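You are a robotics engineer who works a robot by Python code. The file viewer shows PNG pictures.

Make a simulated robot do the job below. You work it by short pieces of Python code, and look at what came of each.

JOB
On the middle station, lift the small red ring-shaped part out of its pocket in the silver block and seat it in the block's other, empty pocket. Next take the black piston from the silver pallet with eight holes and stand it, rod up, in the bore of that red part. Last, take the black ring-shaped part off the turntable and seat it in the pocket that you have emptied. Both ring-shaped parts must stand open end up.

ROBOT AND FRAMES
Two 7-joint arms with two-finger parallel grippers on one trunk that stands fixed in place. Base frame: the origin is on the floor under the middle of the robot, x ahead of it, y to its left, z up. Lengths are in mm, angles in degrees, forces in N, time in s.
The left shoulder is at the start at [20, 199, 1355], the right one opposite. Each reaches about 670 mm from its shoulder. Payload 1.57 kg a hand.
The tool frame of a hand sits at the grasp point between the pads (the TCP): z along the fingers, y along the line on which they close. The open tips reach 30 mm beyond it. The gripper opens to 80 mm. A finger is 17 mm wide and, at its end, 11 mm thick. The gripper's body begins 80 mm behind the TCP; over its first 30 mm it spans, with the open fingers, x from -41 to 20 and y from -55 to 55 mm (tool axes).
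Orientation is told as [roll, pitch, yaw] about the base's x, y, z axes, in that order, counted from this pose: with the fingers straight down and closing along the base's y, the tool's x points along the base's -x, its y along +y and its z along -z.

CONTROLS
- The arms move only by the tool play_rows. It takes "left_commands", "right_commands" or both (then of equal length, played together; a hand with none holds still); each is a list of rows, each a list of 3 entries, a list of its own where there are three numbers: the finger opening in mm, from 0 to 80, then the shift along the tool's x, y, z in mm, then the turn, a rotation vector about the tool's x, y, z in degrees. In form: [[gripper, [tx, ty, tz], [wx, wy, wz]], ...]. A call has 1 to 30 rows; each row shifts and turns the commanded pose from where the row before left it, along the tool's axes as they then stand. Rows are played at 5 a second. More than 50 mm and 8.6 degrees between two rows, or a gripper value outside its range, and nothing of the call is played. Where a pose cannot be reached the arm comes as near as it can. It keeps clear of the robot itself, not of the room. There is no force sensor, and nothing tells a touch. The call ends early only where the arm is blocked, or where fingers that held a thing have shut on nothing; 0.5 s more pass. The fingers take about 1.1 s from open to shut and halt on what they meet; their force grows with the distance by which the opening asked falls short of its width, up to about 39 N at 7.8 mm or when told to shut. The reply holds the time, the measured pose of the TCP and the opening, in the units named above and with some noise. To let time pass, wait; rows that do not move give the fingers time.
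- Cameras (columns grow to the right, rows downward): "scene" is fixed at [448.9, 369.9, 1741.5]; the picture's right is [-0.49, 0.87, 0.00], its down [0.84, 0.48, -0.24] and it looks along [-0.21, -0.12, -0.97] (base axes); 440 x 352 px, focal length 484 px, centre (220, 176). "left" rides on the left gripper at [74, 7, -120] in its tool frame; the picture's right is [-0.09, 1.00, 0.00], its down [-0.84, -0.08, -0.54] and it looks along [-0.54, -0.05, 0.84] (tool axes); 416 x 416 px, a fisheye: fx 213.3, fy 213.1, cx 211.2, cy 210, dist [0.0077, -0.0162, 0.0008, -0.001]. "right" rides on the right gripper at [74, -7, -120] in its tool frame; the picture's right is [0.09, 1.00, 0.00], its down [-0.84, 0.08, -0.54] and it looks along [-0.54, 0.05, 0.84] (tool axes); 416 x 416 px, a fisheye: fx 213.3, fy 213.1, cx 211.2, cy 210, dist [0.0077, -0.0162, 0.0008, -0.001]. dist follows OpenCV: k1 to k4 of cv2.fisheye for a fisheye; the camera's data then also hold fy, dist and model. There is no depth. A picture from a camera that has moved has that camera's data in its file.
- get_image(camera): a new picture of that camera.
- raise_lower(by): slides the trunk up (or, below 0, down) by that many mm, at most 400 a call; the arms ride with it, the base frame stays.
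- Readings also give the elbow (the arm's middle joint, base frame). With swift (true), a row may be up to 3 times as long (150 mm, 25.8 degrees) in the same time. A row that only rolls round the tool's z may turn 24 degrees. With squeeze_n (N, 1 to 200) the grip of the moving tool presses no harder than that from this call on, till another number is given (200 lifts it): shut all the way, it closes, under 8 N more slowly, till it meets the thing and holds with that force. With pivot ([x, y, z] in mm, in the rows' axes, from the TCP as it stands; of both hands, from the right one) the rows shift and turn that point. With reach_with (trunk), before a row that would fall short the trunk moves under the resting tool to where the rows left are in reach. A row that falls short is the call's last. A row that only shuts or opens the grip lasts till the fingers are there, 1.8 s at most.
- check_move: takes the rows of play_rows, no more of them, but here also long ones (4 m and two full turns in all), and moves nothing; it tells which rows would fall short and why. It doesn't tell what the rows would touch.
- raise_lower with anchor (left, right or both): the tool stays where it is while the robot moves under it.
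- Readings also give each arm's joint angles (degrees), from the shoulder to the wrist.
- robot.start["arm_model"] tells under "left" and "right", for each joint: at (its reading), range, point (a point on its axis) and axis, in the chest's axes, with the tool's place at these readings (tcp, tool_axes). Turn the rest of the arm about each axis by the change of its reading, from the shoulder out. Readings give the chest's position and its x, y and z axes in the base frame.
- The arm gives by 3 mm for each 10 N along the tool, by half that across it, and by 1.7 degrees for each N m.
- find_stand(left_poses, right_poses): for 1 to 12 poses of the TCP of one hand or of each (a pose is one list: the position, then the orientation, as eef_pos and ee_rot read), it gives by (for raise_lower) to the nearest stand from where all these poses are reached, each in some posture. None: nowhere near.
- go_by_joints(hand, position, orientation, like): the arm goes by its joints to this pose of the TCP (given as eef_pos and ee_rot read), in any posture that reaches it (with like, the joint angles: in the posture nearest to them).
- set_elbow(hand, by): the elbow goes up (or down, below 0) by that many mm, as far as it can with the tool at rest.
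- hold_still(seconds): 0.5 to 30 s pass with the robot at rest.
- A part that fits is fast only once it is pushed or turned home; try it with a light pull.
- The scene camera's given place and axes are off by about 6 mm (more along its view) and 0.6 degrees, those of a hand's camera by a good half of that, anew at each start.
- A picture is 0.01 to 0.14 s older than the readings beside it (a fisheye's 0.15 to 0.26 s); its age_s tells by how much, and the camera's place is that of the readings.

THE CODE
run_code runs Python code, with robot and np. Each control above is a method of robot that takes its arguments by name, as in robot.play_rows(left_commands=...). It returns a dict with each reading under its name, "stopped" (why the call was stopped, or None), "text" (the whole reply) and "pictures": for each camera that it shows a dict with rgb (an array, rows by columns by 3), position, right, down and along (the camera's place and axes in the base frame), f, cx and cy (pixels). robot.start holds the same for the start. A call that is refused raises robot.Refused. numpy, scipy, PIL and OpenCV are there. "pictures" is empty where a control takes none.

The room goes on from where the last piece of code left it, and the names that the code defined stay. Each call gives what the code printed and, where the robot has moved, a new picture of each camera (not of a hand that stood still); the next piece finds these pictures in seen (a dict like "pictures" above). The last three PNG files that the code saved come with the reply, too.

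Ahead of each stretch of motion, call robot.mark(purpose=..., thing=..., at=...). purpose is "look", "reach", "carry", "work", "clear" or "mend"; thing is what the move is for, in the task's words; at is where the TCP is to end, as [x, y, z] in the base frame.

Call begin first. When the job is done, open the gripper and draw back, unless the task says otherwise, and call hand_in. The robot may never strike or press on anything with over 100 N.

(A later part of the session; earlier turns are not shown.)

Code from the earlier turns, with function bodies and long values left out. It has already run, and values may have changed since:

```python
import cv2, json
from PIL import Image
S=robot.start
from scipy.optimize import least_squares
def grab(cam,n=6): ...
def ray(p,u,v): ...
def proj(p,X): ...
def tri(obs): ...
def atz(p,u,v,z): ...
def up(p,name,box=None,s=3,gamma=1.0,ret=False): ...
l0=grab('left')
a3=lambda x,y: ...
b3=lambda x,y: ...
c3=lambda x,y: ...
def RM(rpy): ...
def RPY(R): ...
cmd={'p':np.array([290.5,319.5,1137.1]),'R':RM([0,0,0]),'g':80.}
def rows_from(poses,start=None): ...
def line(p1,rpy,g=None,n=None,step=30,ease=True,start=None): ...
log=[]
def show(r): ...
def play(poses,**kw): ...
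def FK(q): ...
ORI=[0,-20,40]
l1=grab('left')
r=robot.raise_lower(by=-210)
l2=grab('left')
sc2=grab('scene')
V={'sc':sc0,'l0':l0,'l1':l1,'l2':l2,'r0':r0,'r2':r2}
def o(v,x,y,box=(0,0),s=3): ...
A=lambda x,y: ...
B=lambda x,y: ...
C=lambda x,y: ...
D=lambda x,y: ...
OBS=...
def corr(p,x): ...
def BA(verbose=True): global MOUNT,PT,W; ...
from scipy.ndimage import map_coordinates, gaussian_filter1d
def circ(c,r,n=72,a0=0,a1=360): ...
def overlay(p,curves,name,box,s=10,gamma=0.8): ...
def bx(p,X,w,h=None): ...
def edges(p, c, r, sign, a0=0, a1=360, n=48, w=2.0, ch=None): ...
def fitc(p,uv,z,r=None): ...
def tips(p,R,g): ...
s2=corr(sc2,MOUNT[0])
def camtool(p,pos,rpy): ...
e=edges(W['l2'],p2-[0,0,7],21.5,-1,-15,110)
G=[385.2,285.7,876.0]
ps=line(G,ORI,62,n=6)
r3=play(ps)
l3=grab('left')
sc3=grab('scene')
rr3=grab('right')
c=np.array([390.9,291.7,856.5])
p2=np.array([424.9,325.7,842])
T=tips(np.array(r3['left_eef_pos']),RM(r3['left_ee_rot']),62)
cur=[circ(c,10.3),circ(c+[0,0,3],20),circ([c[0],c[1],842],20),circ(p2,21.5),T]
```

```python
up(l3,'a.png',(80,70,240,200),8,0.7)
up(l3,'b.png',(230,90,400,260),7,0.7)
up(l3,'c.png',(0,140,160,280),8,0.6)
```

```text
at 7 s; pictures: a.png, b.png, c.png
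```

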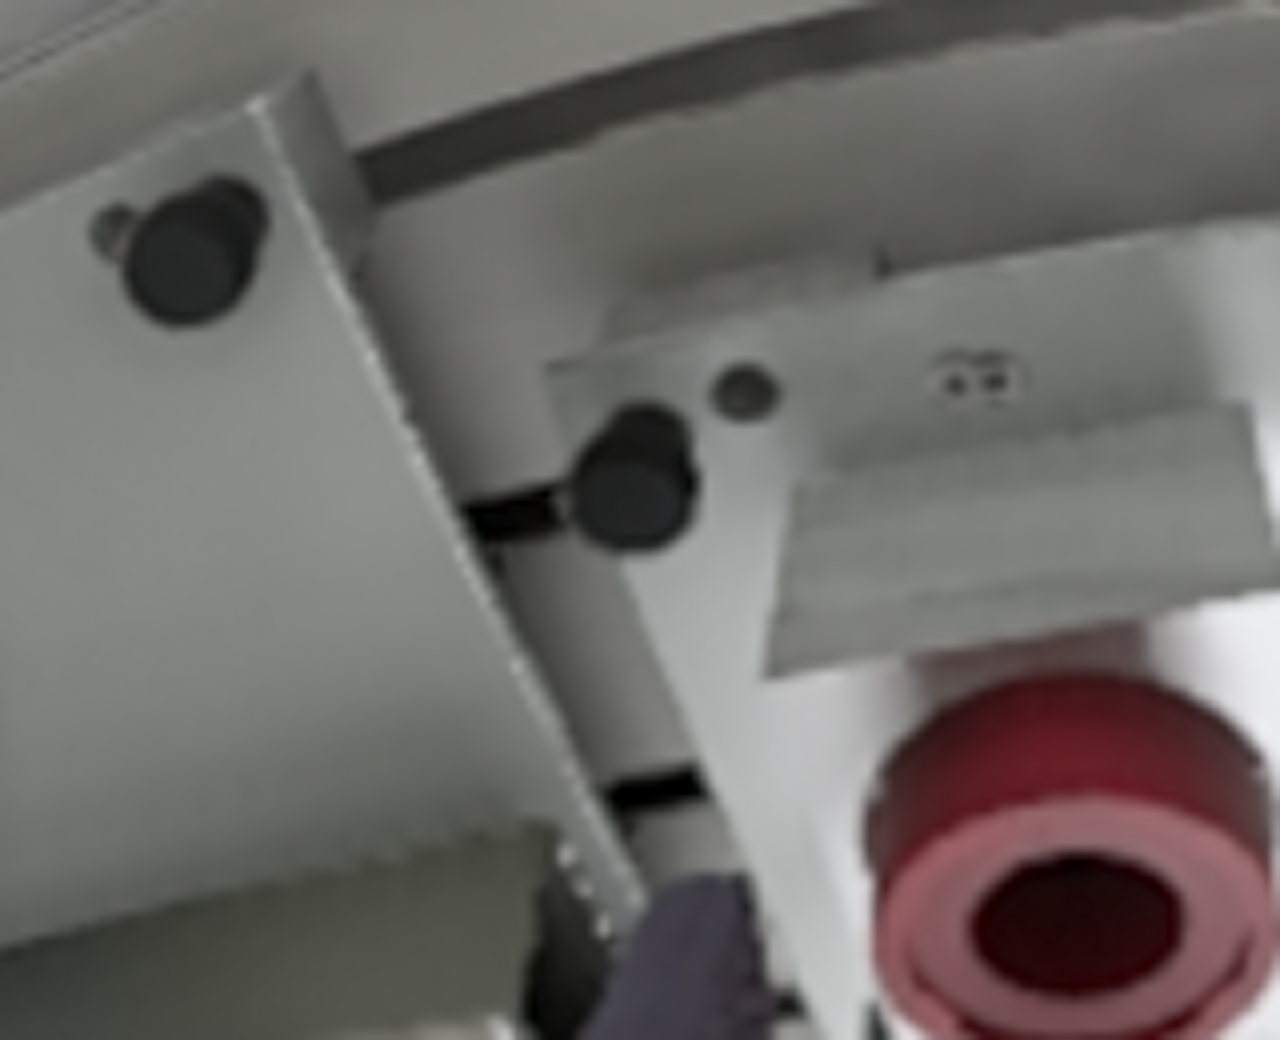

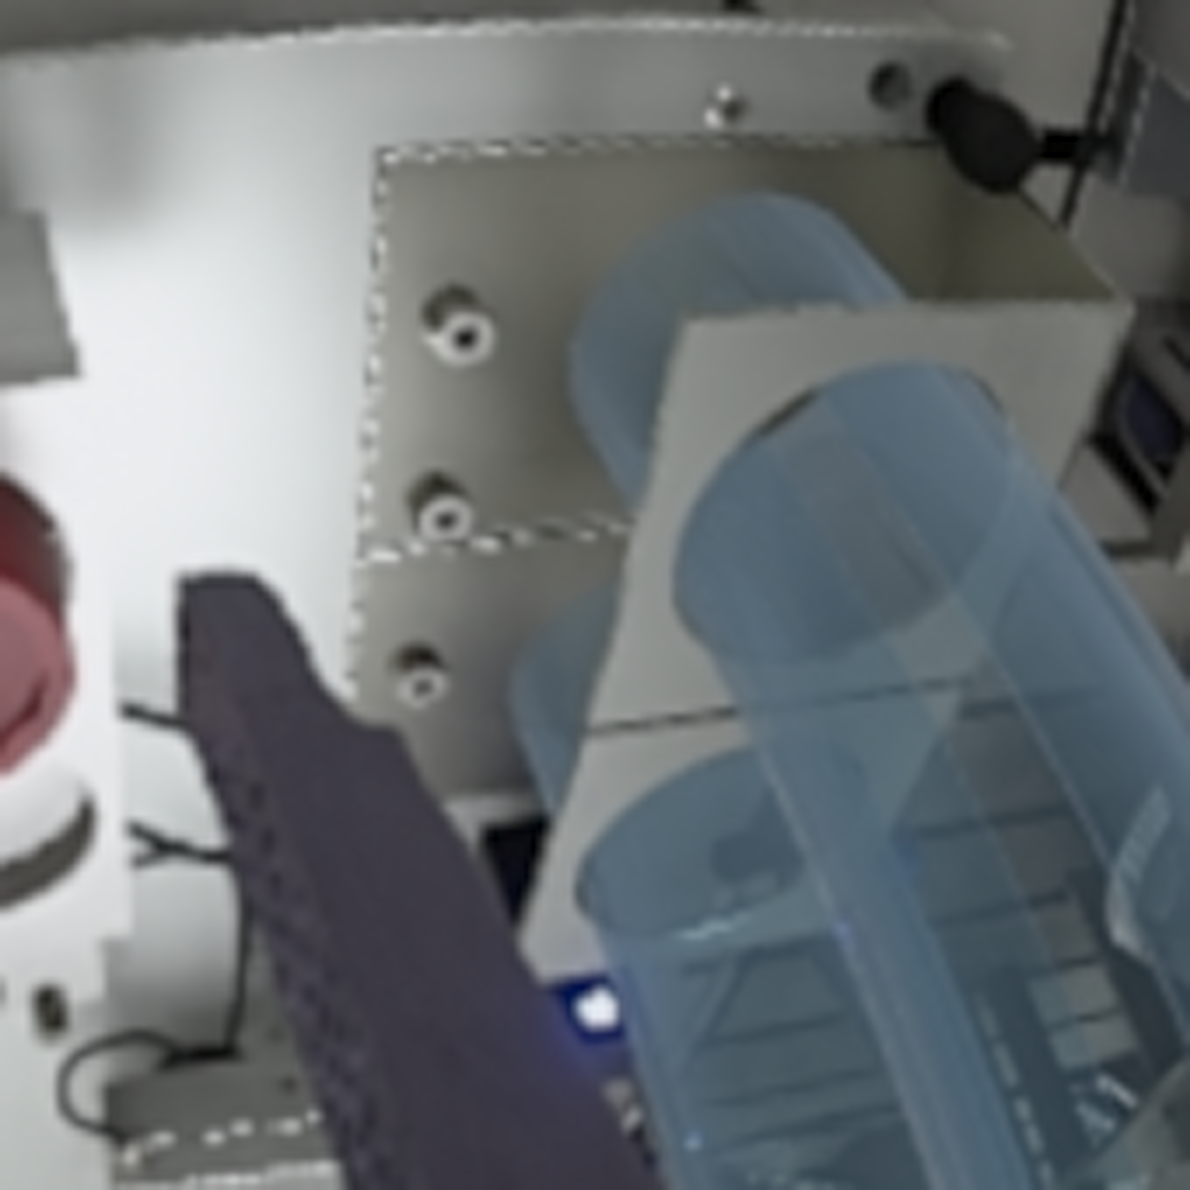

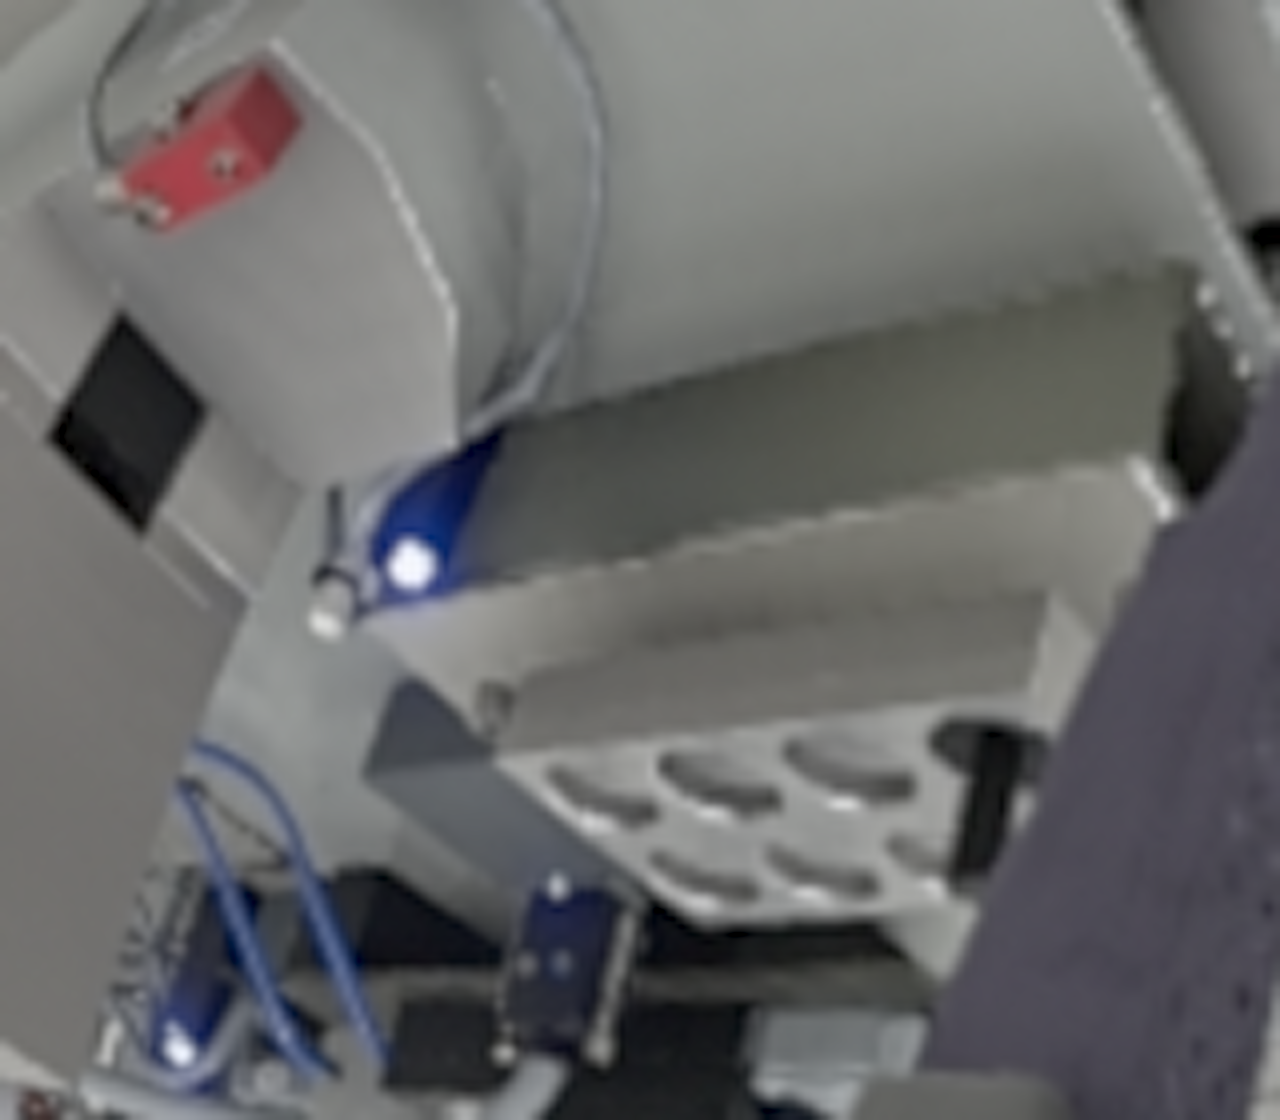

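```python
V['l3']=l3
E1=lambda x,y:o('l3',x,y,(80,70),8);E2=lambda x,y:o('l3',x,y,(230,90),7);E3=lambda x,y:o('l3',x,y,(0,140),8);E4=lambda x,y:o('l3',x,y,(140,140),9)
D2=lambda x,y:o('l2',x,y,(150,105),10)
for k,ob in {'knob1':E1(634,494),'knob2':E1(185,268),'hole1':E1(745,393),'hole2':E1(117,233),'corner':E4(913,34),'corner2':E1(762,680),
  's1':E2(464,337),'s2':E2(446,520),'s3':E2(423,686),'led':E2(595,1008),'led2':E3(410,565),'screw':E4(776,848),'pbase':E3(990,748)}.items(): OBS[k].append(ob)
def setobs(k,ob): OBS[k]=[x for x in OBS.get(k,[]) if x[0]!=ob[0]]+[ob]
setobs('s1',D2(1260,73));setobs('s2',D2(1257,301));setobs('s3',D2(1253,517));setobs('s4',D2(1247,692));setobs('screw',D2(713,908))
OBS['post']=[A(680,626),D(790,898),E4(645,905),o('r2',345,682,(345,215),11)]
W['l3']=corr(l3,MOUNT[1])
# bore centre from subpixel edge fits
for v in V:
    c0=c if v!='l3' else atz(W[v],140+672/9,140+412/9,c[2])
    e=edges(W[v],c0,10.2,1,ch=[1,0,0]);f=fitc(W[v],e,c[2]);u=proj(W[v],[f[0][0],f[0][1],c[2]])[0];setobs('bore',(v,*u));print(v,f)
CT=dict(l0);CT.update(position=np.array([73.7,6.8,-120.]),right=np.array([-0.0917,0.9958,0.]),down=np.array([-0.8368,-0.0770,-0.5420]),along=np.array([-0.5397,-0.0497,0.8404]))
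FING=[(140+303/9,140+355/9),(140+1037/9,140+293/9)]
def BA(verbose=True,ps=.8,rs=.15):
    global W,PT,MOUNT
    vs=list(V);ks=list(OBS)
    X0=np.array([tri([(V[v],a,b) for v,a,b in OBS[k]])[0] for k in ks])
    mi={'s':0,'l':1,'r':2}
    sig=np.r_[[4,4,7,.4,.4,.4],[2,2,3.5,.3,.3,.3]*2,[ps,ps,ps,rs,rs,rs]*len(vs),[1.5,1,1]]
    n=len(sig)
    def cams(x): return {v:corr(V[v],x[6*mi[v[0]]:6*mi[v[0]]+6]+x[18+6*i:24+6*i]*(v!='sc')) for i,v in enumerate(vs)}
    byv={v:(np.array([j for j,k in enumerate(ks) for ob in OBS[k] if ob[0]==v]),np.array([ob[1:] for k in ks for ob in OBS[k] if ob[0]==v])) for v in vs}
    def res(x):
        c=cams(x);X=x[n:].reshape(-1,3);out=[x[:n]/sig]
        for v in vs: out.append(((proj(c[v],X[byv[v][0]])-byv[v][1])/0.3).ravel())
        fx,fh,fz=x[n-3:n]+[8,31.7,29.5]
        out.append(((proj(corr(CT,x[6:12]),[[fx,-fh,fz],[fx,fh,fz]])-FING)/0.3).ravel())
        return np.concatenate(out)
    s=least_squares(res,np.r_[np.zeros(n),X0.ravel()],loss='soft_l1',f_scale=2)
    W=cams(s.x);PT=dict(zip(ks,s.x[n:].reshape(-1,3)));MOUNT=s.x[:18].reshape(3,6)
    if verbose:
        print(s.x[:n-3].reshape(-1,6).round(2),s.x[n-3:n])
        for k in ks: print(k,PT[k].round(1),[float(np.linalg.norm(proj(W[v],PT[k])[0]-[a,b]).round(1)) for v,a,b in OBS[k]])
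def toolpose(w):
    ct=corr(CT,MOUNT[1]);Rw=np.c_[w['right'],w['down'],w['along']];Rt=np.c_[ct['right'],ct['down'],ct['along']]
    R=Rw@Rt.T;return w['position']-R@ct['position'],R
BA()
for v in W:
    if v[0]=='l': p,R=toolpose(W[v]);print(v,p.round(1),RPY(R).round(2))
p,R=toolpose(W['l3']);print('bore in tool',R.T@(PT['bore']-p))
```

```text
sc (array([391.06, 291.76,  10.25]), 0.1, 48)
l0 (array([391.03, 291.57,   9.91]), 0.18, 48)
l1 (array([391.36, 291.96,  10.17]), 0.11, 48)
l2 (array([390.95, 291.76,  10.3 ]), 0.11, 48)
r0 (array([391.01, 291.87,   9.59]), 0.14, 48)
r2 (array([391.88, 292.75,   9.89]), 0.36, 48)
l3 (array([386.94, 289.98,  10.05]), 0.09, 48)
[[-6.02 -3.97  5.23  0.42  0.06 -0.25]
 [-2.68  0.86 -1.67  0.16 -0.19  0.2 ]
 [ 1.66  0.58  4.59 -0.35 -0.09 -0.09]
 [ 0.    0.    0.   -0.    0.    0.  ]
 [-0.16 -0.07 -0.37 -0.15  0.04 -0.1 ]
 [ 0.12  0.37 -0.57  0.1  -0.1   0.23]
 [ 0.44 -1.64  1.66  0.13  0.03 -0.02]
 [ 0.32  0.17  0.21 -0.09 -0.    0.03]
 [-0.07 -0.08 -0.01  0.01 -0.02 -0.05]
 [-0.57  0.92 -0.41 -0.03 -0.    0.01]] [0.61822169 0.21498541 0.08095799]
bore [391.  291.1 853.5] [0.1, 0.1, 0.2, 0.0, 0.1, 0.4, 0.3]
knob1 [393.6 239.2 814.8] [0.2, 0.1, 0.4, 0.3, 0.1, 0.2, 0.3]
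knob2 [389.7 186.4 814.9] [0.3, 0.5, 0.3, 0.2, 0.1, 1.0, 0.6]
hole1 [382.7 245.5 804.4] [0.2, 0.5, 0.4, 0.1, 0.1, 0.1]
hole2 [395.6 175.9 804.8] [0.3, 0.2, 0.5, 0.2]
led [394.4 446.1 848.9] [0.2, 0.3, 0.2, 0.1, 0.3]
led2 [538.9 157.  835.4] [0.3, 0.1, 0.3, 0.2, 0.3, 0.2]
screw [456.6 354.4 842.2] [0.4, 0.4, 0.4, 0.7, 0.5, 0.2]
corner [355.7 290.7 838.8] [0.4, 0.2, 0.4, 0.1, 0.3, 0.1]
corner2 [389.7 255.2 840.3] [0.2, 0.1, 0.2, 0.1]
s1 [332.5 342.  812.7] [0.2, 0.3, 0.2, 0.2, 0.2]
s2 [355.2 365.  812.2] [0.3, 0.6, 0.2, 0.2]
s3 [380.3 390.1 811.8] [0.3, 0.6, 0.3, 0.2]
s4 [402.9 412.5 812.3] [0.1, 0.4, 0.2]
cap [358.3  81.7 698.8] [0.2, 0.4, 0.0, 0.3, 0.1, 0.1]
stop [446.6  -6.  717. ] [0.1, 0.2, 0.1, 0.2, 0.0]
eject [ 61.7 377.7 699.2] [0.1, 0.2, 0.1]
yellow [ -1.5 440.3 701.7] [0.2, 0.2, 0.2]
tube1 [ 307.5  378.3 1008.9] [0.2, 0.1, 0.1]
tube2 [ 355.5  426.6 1008.4] [0.4, 0.4]
black [234.2 565.7 923.1] [0.1, 0.2, 0.1]
pbase [495.9 250.1 855.8] [0.0, 0.1, 0.5, 0.2, 0.8]
ptip [495.7 251.3 875.9] [0.6, 0.2, 0.5]
pscrew [472.4 261.3 845.5] [0.2, 0.2, 0.3]
post [466.7 340.8 850.7] [0.3, 0.9, 0.4, 0.1]
l0 [ 290.5  319.  1137.3] [-0.01 -0.22  0.1 ]
l1 [ 380.4  284.6 1150.3] [  0.18 -20.04  39.58]
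l2 [380.3 284.8 939.4] [  0.19 -20.05  39.76]
l3 [385.4 286.7 877.6] [  0.18 -20.08  39.75]
bore in tool [ 1.60926679 -0.25592127 25.06783321]
at 7 s; pictures: none, as the robot has not moved
```

```python
G=[385.2,285.6,873.0]
robot.mark(purpose='reach',thing='small red ring-shaped part',at=G)
ps=line(G,ORI,50,n=1);ps.append((ps[-1][0],ps[-1][1],0))
r4=play(ps,squeeze_n=20)
l4=grab('left');sc4=grab('scene');rr4=grab('right')
print(l4['position'])
up(l4,'a.png',(140,130,290,250),9,.8)
up(rr4,'c.png',(345,215,416,315),11,.8)
```

```text
{'stopped': None, 'clock': 8.3, 'left_eef_pos': [386.0, 287.7, 871.8], 'left_ee_rot': [0.1, -20.2, 39.7], 'left_finger_gap': 50.1, 'left_joint angles': [49.9, 52.4, -55.0, 105.0, 47.8, -94.4, 81.6], 'left_elbow': [153.3, 374.1, 1052.0], 'chest position': [0.4, 0.2, 1145.4]}
cmd [385.2 285.6 873. ] [  0. -20.  40.] 0
[296.7 220.6 959.4]
at 8 s; pictures: scene, left, a.png, c.png
```

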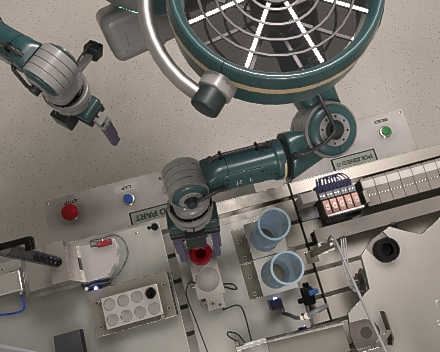

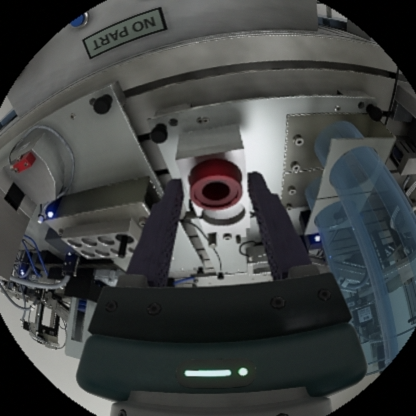

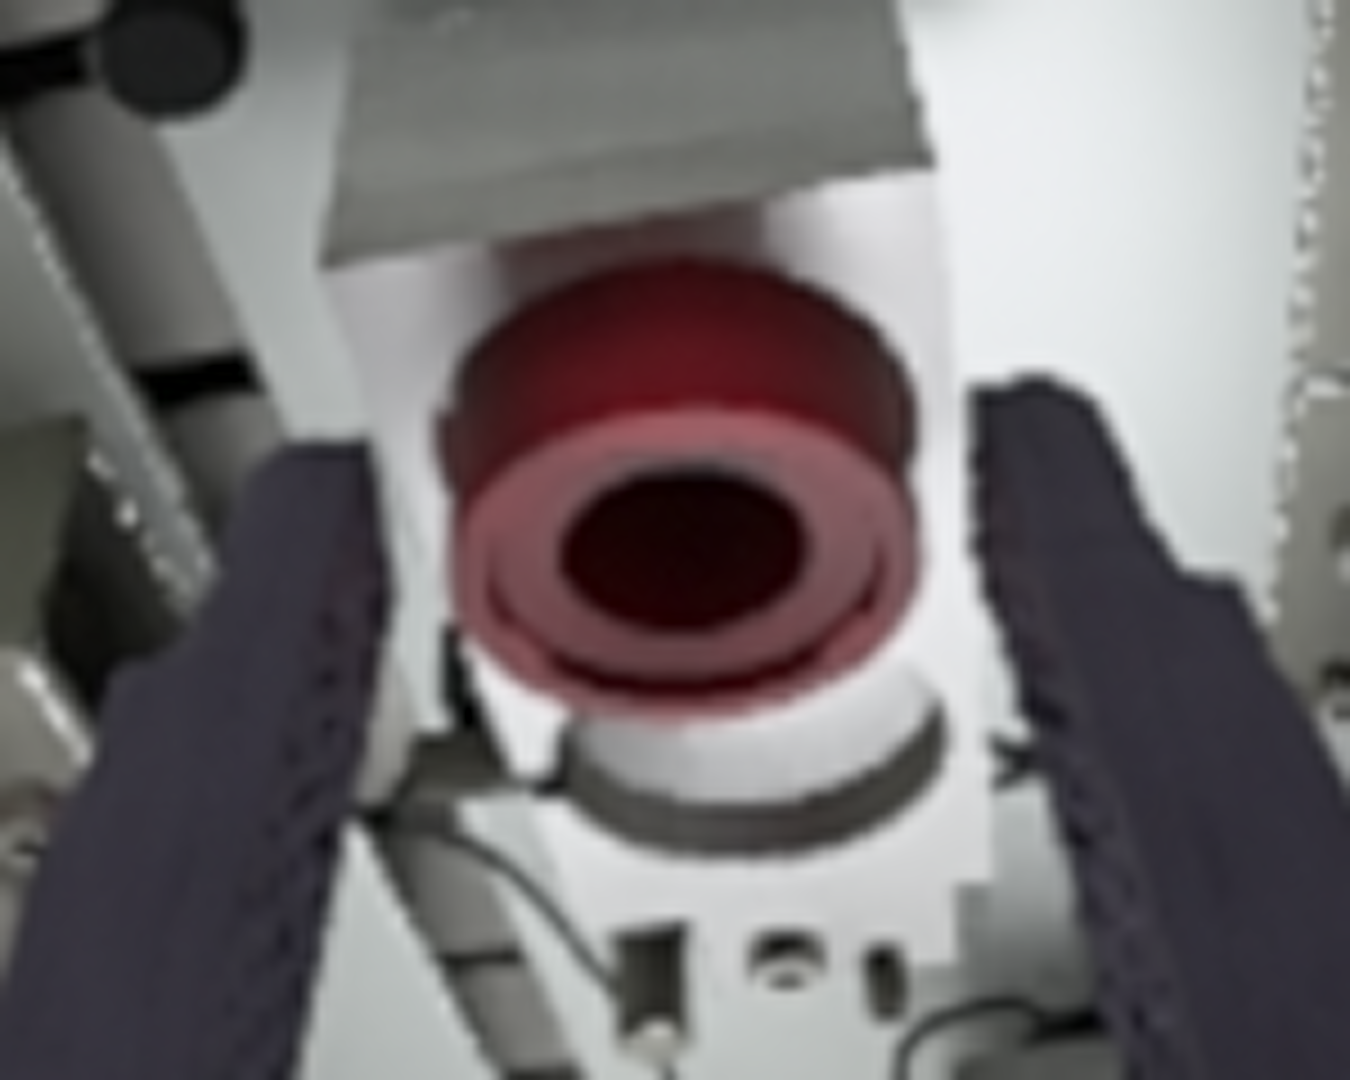

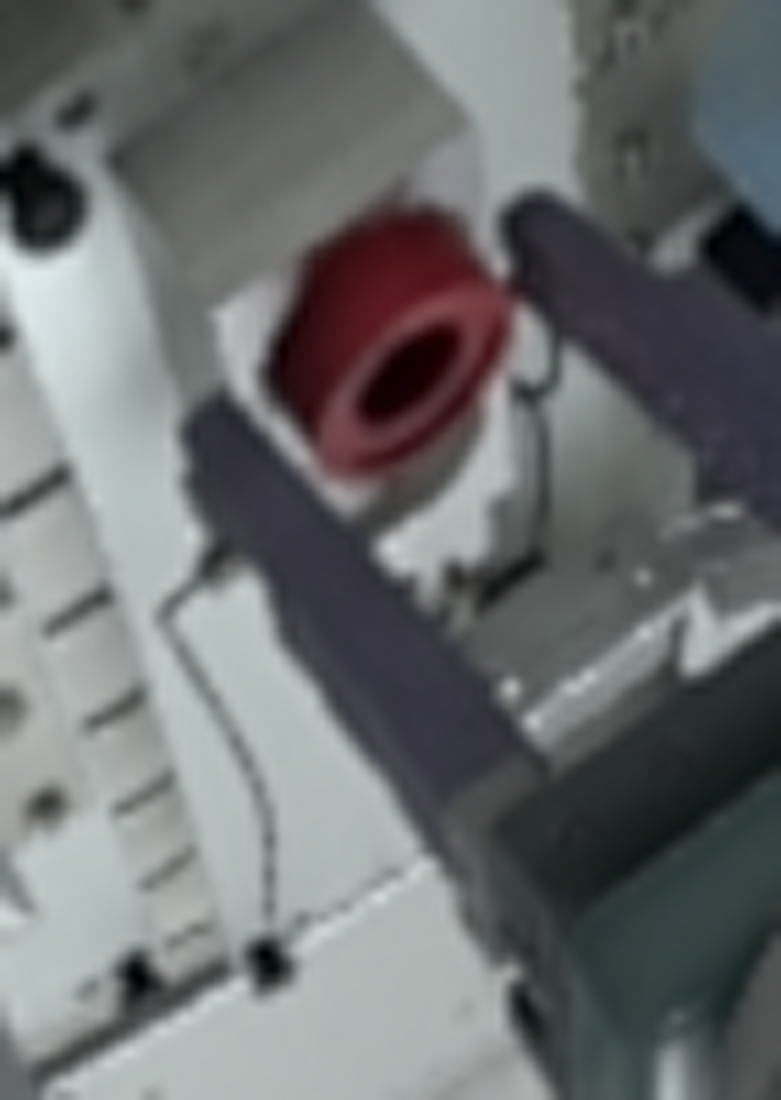

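```python
print(r4['text'])
r4=robot.play_rows(left_commands=[[0,[0,0,0],[0,0,0]]]);show(r4)
l5=grab('left');sc5=grab('scene');rr5=grab('right')
print(l5['position'])
up(l5,'a.png',(140,130,290,250),9,.8)
up(rr5,'c.png',(345,215,416,315),11,.8)
```

```text
clock: 8.3
left_eef_pos: [386.0, 287.7, 871.8]
left_ee_rot: [0.1, -20.2, 39.7]
left_finger_gap: 50.1
left_joint angles: [49.9, 52.4, -55.0, 105.0, 47.8, -94.4, 81.6]
left_elbow: [153.3, 374.1, 1052.0]
right_eef_pos: [295.2, 9.5, 917.6]
right_ee_rot: [0.1, -0.1, -0.1]
right_finger_gap: 79.8
right_joint angles: [76.2, 7.9, -78.8, 96.6, 77.2, -100.5, 86.2]
right_elbow: [256.1, -206.2, 1093.3]
left joints allow a turn about the tool's z of: [260.0, -160.0]
trunk travel left (down, up): [-520.0, 720.0]
chest position: [0.4, 0.2, 1145.4]
chest axes: [[1.0, 0.0, 0.0005], [0.0, 1.0, -0.0002], [-0.0005, 0.0002, 1.0]]
{'stopped': None, 'clock': 8.5, 'left_eef_pos': [386.0, 287.7, 871.8], 'left_ee_rot': [0.1, -20.2, 39.7], 'left_finger_gap': 50.1, 'left_joint angles': [49.9, 52.4, -55.0, 105.0, 47.8, -94.4, 81.6], 'left_elbow': [153.3, 374.1, 1052.0], 'chest position': [0.4, 0.2, 1145.4]}
[296.7 220.6 959.4]
at 9 s; pictures: scene, a.png, c.png
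```

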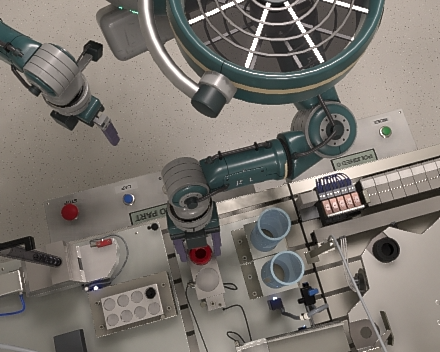

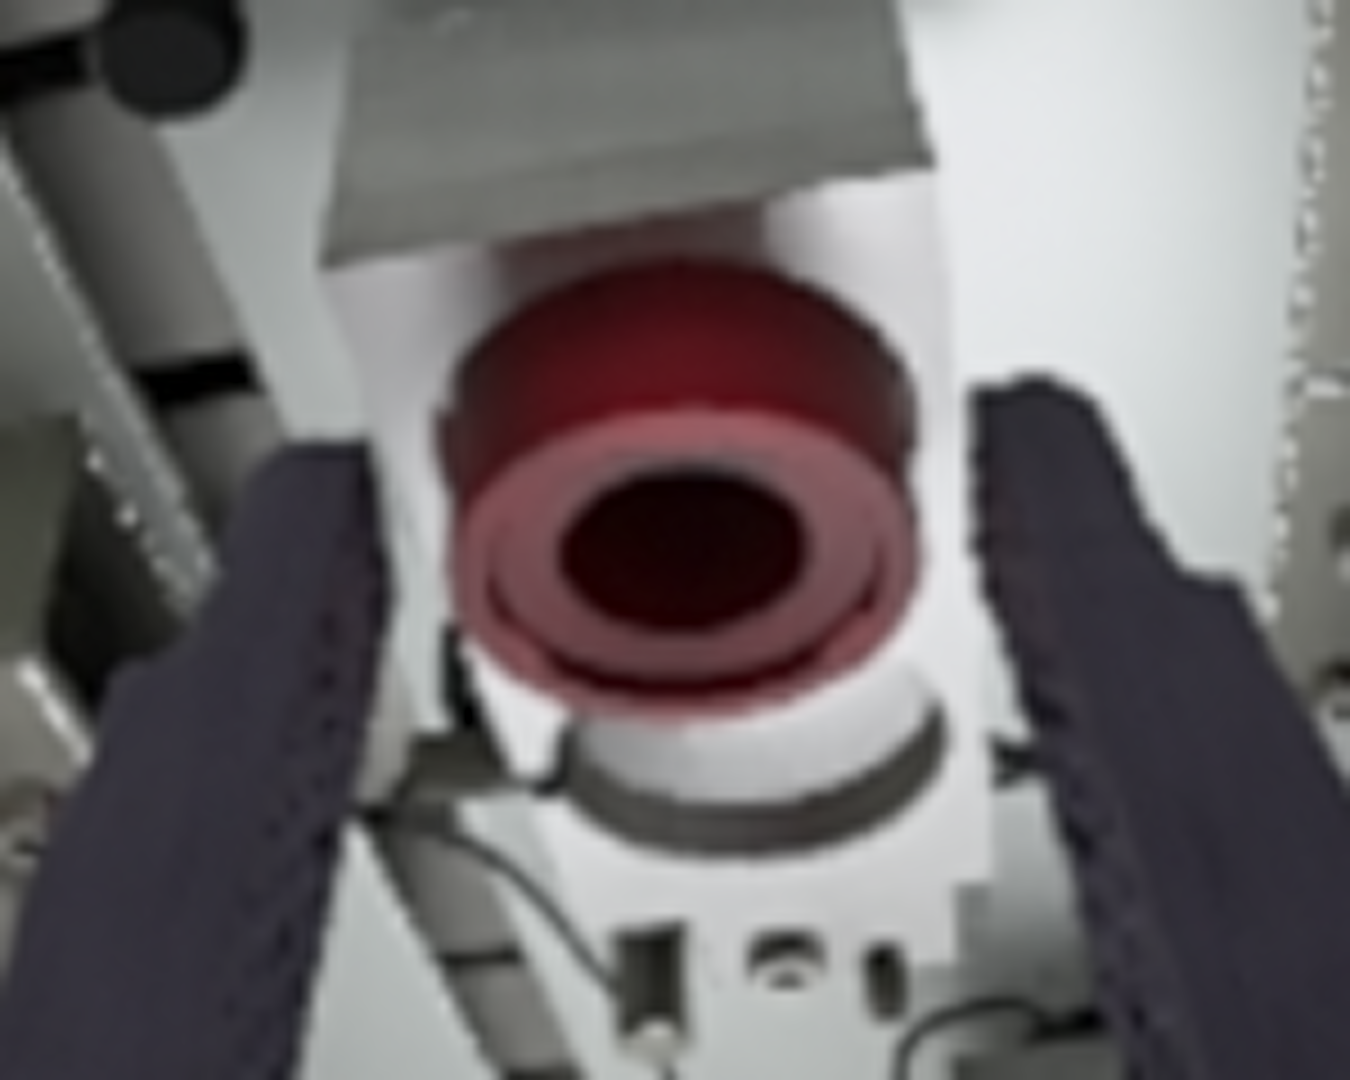

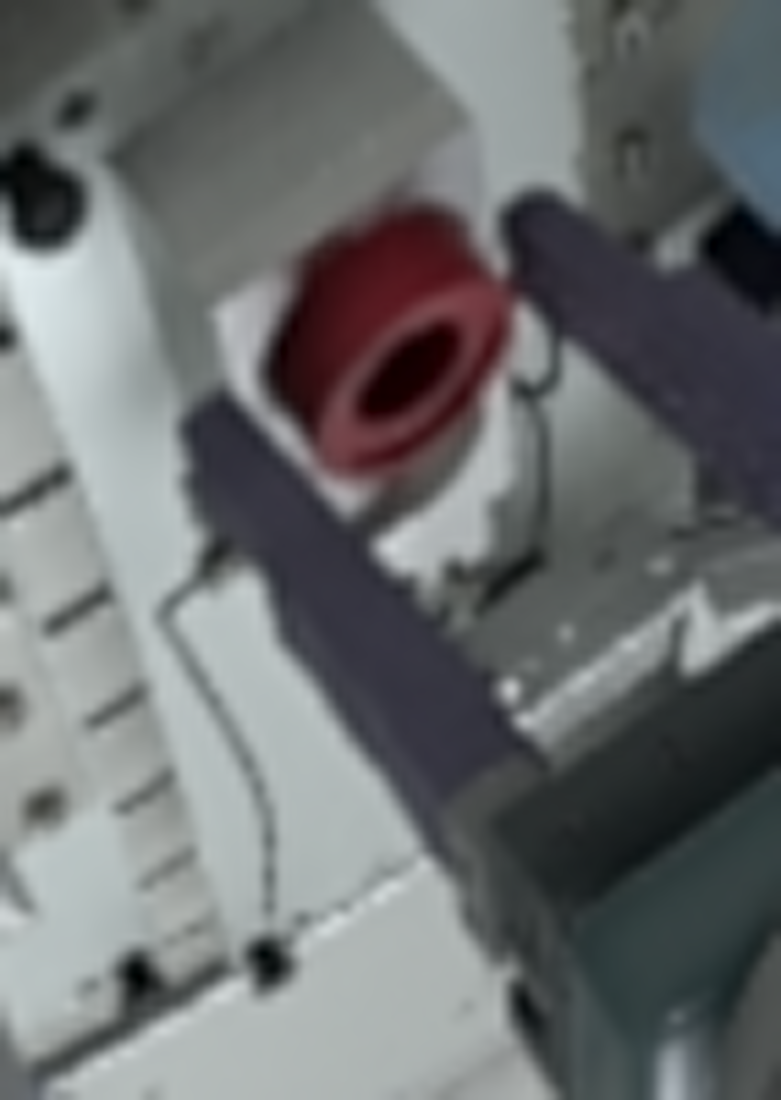

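```python
def track(pa,pb,X,h=7,sr=5,guess=None):
    # follow the landmark X from view pa to view pb (subpixel)
    ua=proj(pa,X)[0] if guess is None else guess;ub=proj(pb,X)[0]
    J=lambda p:np.c_[proj(p,X+[1,0,0])[0]-proj(p,X)[0],proj(p,X+[0,1,0])[0]-proj(p,X)[0]]
    M=J(pb)@np.linalg.inv(J(pa))
    g=np.stack(np.meshgrid(np.arange(-h,h+1),np.arange(-h,h+1)),-1).reshape(-1,2).astype(float)
    ia=pa['rgb'].mean(2);ib=pb['rgb'].mean(2)
    smp=lambda im,q:map_coordinates(im,[q[:,1]-.5,q[:,0]-.5],order=1)
    nz=lambda a:(a-a.mean())/(a.std()+1e-6)
    t=nz(smp(ia,ua+g));gb=g@M.T
    f=lambda d:-(t*nz(smp(ib,ub+d+gb))).mean()
    ds=[np.array([a,b],float) for a in range(-sr,sr+1) for b in range(-sr,sr+1)]
    d=min(ds,key=f)
    from scipy.optimize import minimize
    s=minimize(f,d,method='Nelder-Mead',options=dict(xatol=.02,fatol=1e-4,initial_simplex=[d,d+[.5,0],d+[0,.5]]))
    return ub+s.x,-s.fun
def addview(name,p,ref,keys,thr=.9,**kw):
    V[name]=p;pb=corr(p,MOUNT[1])
    for k in keys:
        g=[x for x in OBS[k] if x[0]==ref]
        if not g: continue
        u,q=track(W[ref],pb,PT[k],guess=np.array(g[0][1:]),**kw);print(k,u.round(1),(u-proj(pb,PT[k])[0]).round(1),round(q,2))
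        if q>thr:setobs(k,(name,*u))
addview('l5',l5,'l3',['knob1','knob2','hole1','hole2','corner','corner2','s1','s2','s3','led','led2','screw','post'])
w=corr(l5,MOUNT[1]);z=PT['bore'][2];e=edges(w,atz(w,140+683/9,130+552/9,z),10.2,1,ch=[1,0,0]);f=fitc(w,e,z);print(f);setobs('bore',('l5',*proj(w,[f[0][0],f[0][1],z])[0]))
BA()
p,R=toolpose(W['l5']);print(p.round(1),RPY(R).round(2),'low corner',p+R@[8.5,25,30],p+R@[8.5,-25,30])
# finger inner edges at the openings seen
def xedge(im,y,x0,sign,w=4):
    s=np.arange(x0-w,x0+w,.05);v=np.mean([map_coordinates(im,[np.full_like(s,yy-.5),s-.5],order=3) for yy in (y-1,y,y+1)],0)
    return s[(sign*gaussian_filter1d(v,8,order=1)).argmax()]
ct=corr(CT,MOUNT[1])
for nm,pp,g in [('l0',l0,80),('l1',l1,62),('l2',l2,62),('l3',l3,62),('l5',l5,50.1)]:
    out=[]
    for s in (-1,1):
        u=proj(ct,[8.5,s*(g/2+.9),24])[0];x=xedge(pp['rgb'][:,:,1],u[1],u[0],-s);o_,d_=ray(ct,x,u[1]);out.append((o_+d_*(8.5-o_[0])/d_[0])[1])
    print(nm,g,np.round(out,2),round(out[1]-out[0]-g,2))
u45=np.array([.7071,.7071,0]);ln=lambda a,d,L:np.array([a+d*t for t in np.linspace(0,L,50)])
overlay(W['l5'],[ln(PT['corner'],u45,100),ln(PT['corner2'],u45,100),tips(p,R,50.1)],'a.png',(160,140,280,235),12,1.2);
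```

```text
knob1 [159.2 135.5] [-0.1  0.7] 0.99
knob2 [101.5 106.5] [-0.2  1.2] 1.0
hole1 [173.3 122.3] [-0.5  0.4] 0.96
hole2 [ 92.8 101.9] [-0.4  0.5] 1.0
corner [243.7 148.7] [-0.2  0.8] 0.99
corner2 [175.6 160. ] [-0.4  0.9] 0.96
s1 [299.2 141.8] [-0.3  0.2] 0.94
s2 [296.2 168.1] [-0.2  0.2] 0.95
s3 [292.3 191.9] [-0.3  0.7] 0.87
led [317.  238.3] [-0.4  0.5] 0.97
led2 [ 50.3 214.4] [-0.2  0.8] 0.99
screw [227.3 238.3] [-0.4  0.8] 0.99
post [212.9 244.9] [0.1 0.1] 0.98
(array([391.5 , 291.1 ,  10.46]), 0.1, 48)
[[-5.99 -4.19  5.3   0.41  0.05 -0.24]
 [-2.69  0.78 -1.77  0.13 -0.18  0.2 ]
 [ 1.85  0.77  4.65 -0.35 -0.1  -0.1 ]
 [ 0.    0.   -0.   -0.    0.    0.  ]
 [-0.17 -0.05 -0.36 -0.16  0.04 -0.1 ]
 [ 0.1   0.41 -0.56  0.1  -0.11  0.22]
 [ 0.42 -1.51  1.66  0.12  0.03 -0.04]
 [ 0.32  0.16  0.21 -0.09 -0.    0.03]
 [-0.04 -0.04 -0.01  0.01 -0.02 -0.06]
 [-0.58  1.09 -0.37 -0.03 -0.01 -0.01]
 [ 0.06 -0.23 -0.06  0.02  0.02  0.05]] [0.63710018 0.23027241 0.08143666]
bore [391.2 291.1 853.5] [0.0, 0.2, 0.2, 0.0, 0.1, 0.5, 0.2, 0.2]
knob1 [393.7 239.2 815. ] [0.2, 0.1, 0.4, 0.3, 0.1, 0.2, 0.2, 0.2]
knob2 [389.8 186.5 815.2] [0.3, 0.6, 0.3, 0.2, 0.1, 1.1, 0.4, 0.3]
hole1 [382.9 245.4 804.4] [0.2, 0.5, 0.4, 0.1, 0.1, 0.0, 0.2]
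hole2 [395.6 175.8 805. ] [0.4, 0.1, 0.5, 0.1, 0.2]
led [394.6 446.  849.2] [0.2, 0.3, 0.2, 0.2, 0.3, 0.2]
led2 [538.9 157.1 835.8] [0.3, 0.1, 0.3, 0.2, 0.3, 0.1, 0.1]
screw [456.6 354.2 842.7] [0.4, 0.5, 0.4, 0.7, 0.4, 0.2, 0.2]
corner [355.8 290.7 839. ] [0.4, 0.2, 0.5, 0.1, 0.3, 0.1, 0.1]
corner2 [389.8 255.1 840.6] [0.2, 0.1, 0.3, 0.0, 0.1]
s1 [332.6 342.  812.6] [0.2, 0.3, 0.2, 0.1, 0.2, 0.2]
s2 [355.3 365.1 812.3] [0.3, 0.7, 0.1, 0.2, 0.1]
s3 [380.4 390.1 812. ] [0.3, 0.6, 0.3, 0.1]
s4 [403.  412.5 812.5] [0.1, 0.4, 0.2]
cap [358.4  81.8 699.1] [0.2, 0.4, 0.0, 0.3, 0.1, 0.1]
stop [446.7  -5.9 717.4] [0.1, 0.2, 0.1, 0.2, 0.1]
eject [ 61.9 377.7 699.3] [0.1, 0.2, 0.1]
yellow [ -1.3 440.3 701.8] [0.2, 0.2, 0.2]
tube1 [ 307.6  378.3 1009. ] [0.2, 0.1, 0.1]
tube2 [ 355.6  426.6 1008.6] [0.4, 0.4]
black [234.4 565.7 923.2] [0.1, 0.2, 0.1]
pbase [496.  250.1 856.1] [0.0, 0.1, 0.5, 0.2, 0.8]
ptip [495.8 251.3 876.2] [0.6, 0.2, 0.5]
pscrew [472.4 261.3 845.7] [0.2, 0.2, 0.3]
post [466.7 340.8 850.7] [0.2, 1.0, 0.2, 0.0, 0.2]
[385.8 286.  872. ] [  0.03 -20.17  39.72] low corner [371.67080405 306.77651391 840.94990823] [403.63175219 268.32528439 840.92266724]
l0 80 [-38.9   39.34] -1.75
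l1 62 [-30.18  30.85] -0.96
l2 62 [-30.06  29.55] -2.39
l3 62 [-30.14  30.89] -0.97
l5 50.1 [-24.71  24.98] -0.41
at 9 s; pictures: a.png
```

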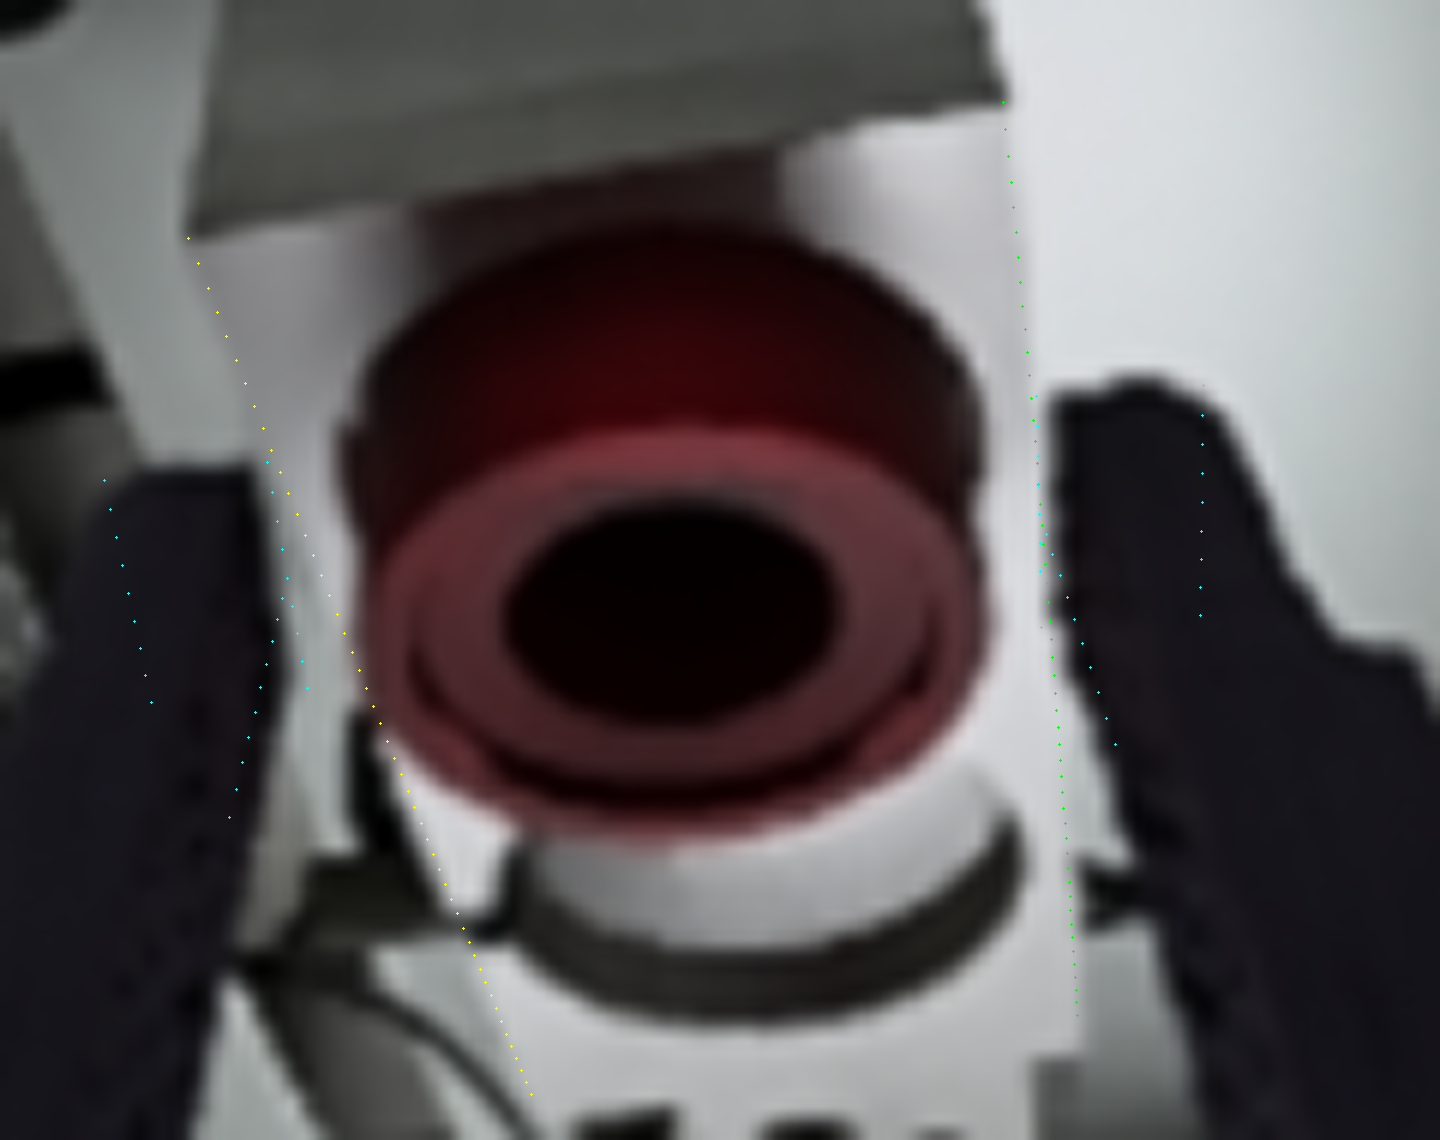

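```python
G=[385.2,285.6,877.0]
robot.mark(purpose='mend',thing='small red ring-shaped part',at=G)
ps=[(cmd['p'].copy(),cmd['R'].copy(),55)]+line(G,ORI,55,n=1)
r5=play(ps)
l6=grab('left')
def pnp(p,ref,keys,thr=.9,sr=5,verbose=False):
    pb=corr(p,MOUNT[1]);X=[];U=[]
    for k in keys:
        g=[x for x in OBS[k] if x[0]==ref]
        if not g: continue
        u,q=track(W[ref],pb,PT[k],guess=np.array(g[0][1:]),sr=sr)
        if verbose: print(k,u.round(1),round(q,2))
        if q>thr: X.append(PT[k]);U.append(u)
    sig=np.array([1.2,1.2,1.2,.12,.12,.12])
    s=least_squares(lambda x:np.r_[x/sig,((proj(corr(pb,x),X)-U)/.3).ravel()],np.zeros(6),loss='soft_l1',f_scale=2)
    w=corr(pb,s.x);P,R=toolpose(w);print('pnp',len(X),'rms',(np.sqrt(np.mean(s.fun[6:]**2))*.3).round(2),P.round(2),RPY(R).round(2));return w
KEYS=['knob1','knob2','hole1','hole2','corner','corner2','s1','s2','s3','led','led2','screw','post']
w6=pnp(l6,'l3',KEYS)
if toolpose(w6)[0][2]>874:
    robot.mark(purpose='reach',thing='small red ring-shaped part',at=G)
    r6=play([(cmd['p'].copy(),cmd['R'].copy(),0)])
    l7=grab('left');w7=pnp(l7,'l3',KEYS);up(l7,'a.png',(140,130,290,250),9,.8)
    rr7=grab('right');up(rr7,'c.png',(345,215,416,315),11,.8)
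```

```text
{'stopped': None, 'clock': 9.8, 'left_eef_pos': [385.2, 286.3, 877.7], 'left_ee_rot': [0.0, -20.2, 39.7], 'left_finger_gap': 55.3, 'left_joint angles': [50.3, 52.6, -54.6, 105.3, 48.3, -95.0, 81.4], 'left_elbow': [154.3, 375.5, 1055.1], 'chest position': [0.0, 0.4, 1145.5]}
cmd [385.2 285.6 877. ] [  0. -20.  40.] 55
pnp 11 rms 0.18 [385.14 287.01 874.45] [  0.05 -20.11  39.73]
{'stopped': None, 'clock': 11.0, 'left_eef_pos': [385.2, 286.4, 877.9], 'left_ee_rot': [0.0, -20.2, 39.7], 'left_finger_gap': 39.0, 'left_joint angles': [50.3, 52.7, -54.6, 105.3, 48.3, -95.0, 81.4], 'left_elbow': [154.3, 375.5, 1055.1], 'chest position': [0.0, 0.4, 1145.4]}
cmd [385.2 285.6 877. ] [  0. -20.  40.] 0
pnp 9 rms 0.14 [385.5  287.04 876.59] [  0.04 -20.13  39.74]
at 11 s; pictures: scene, left, a.png, c.png
```

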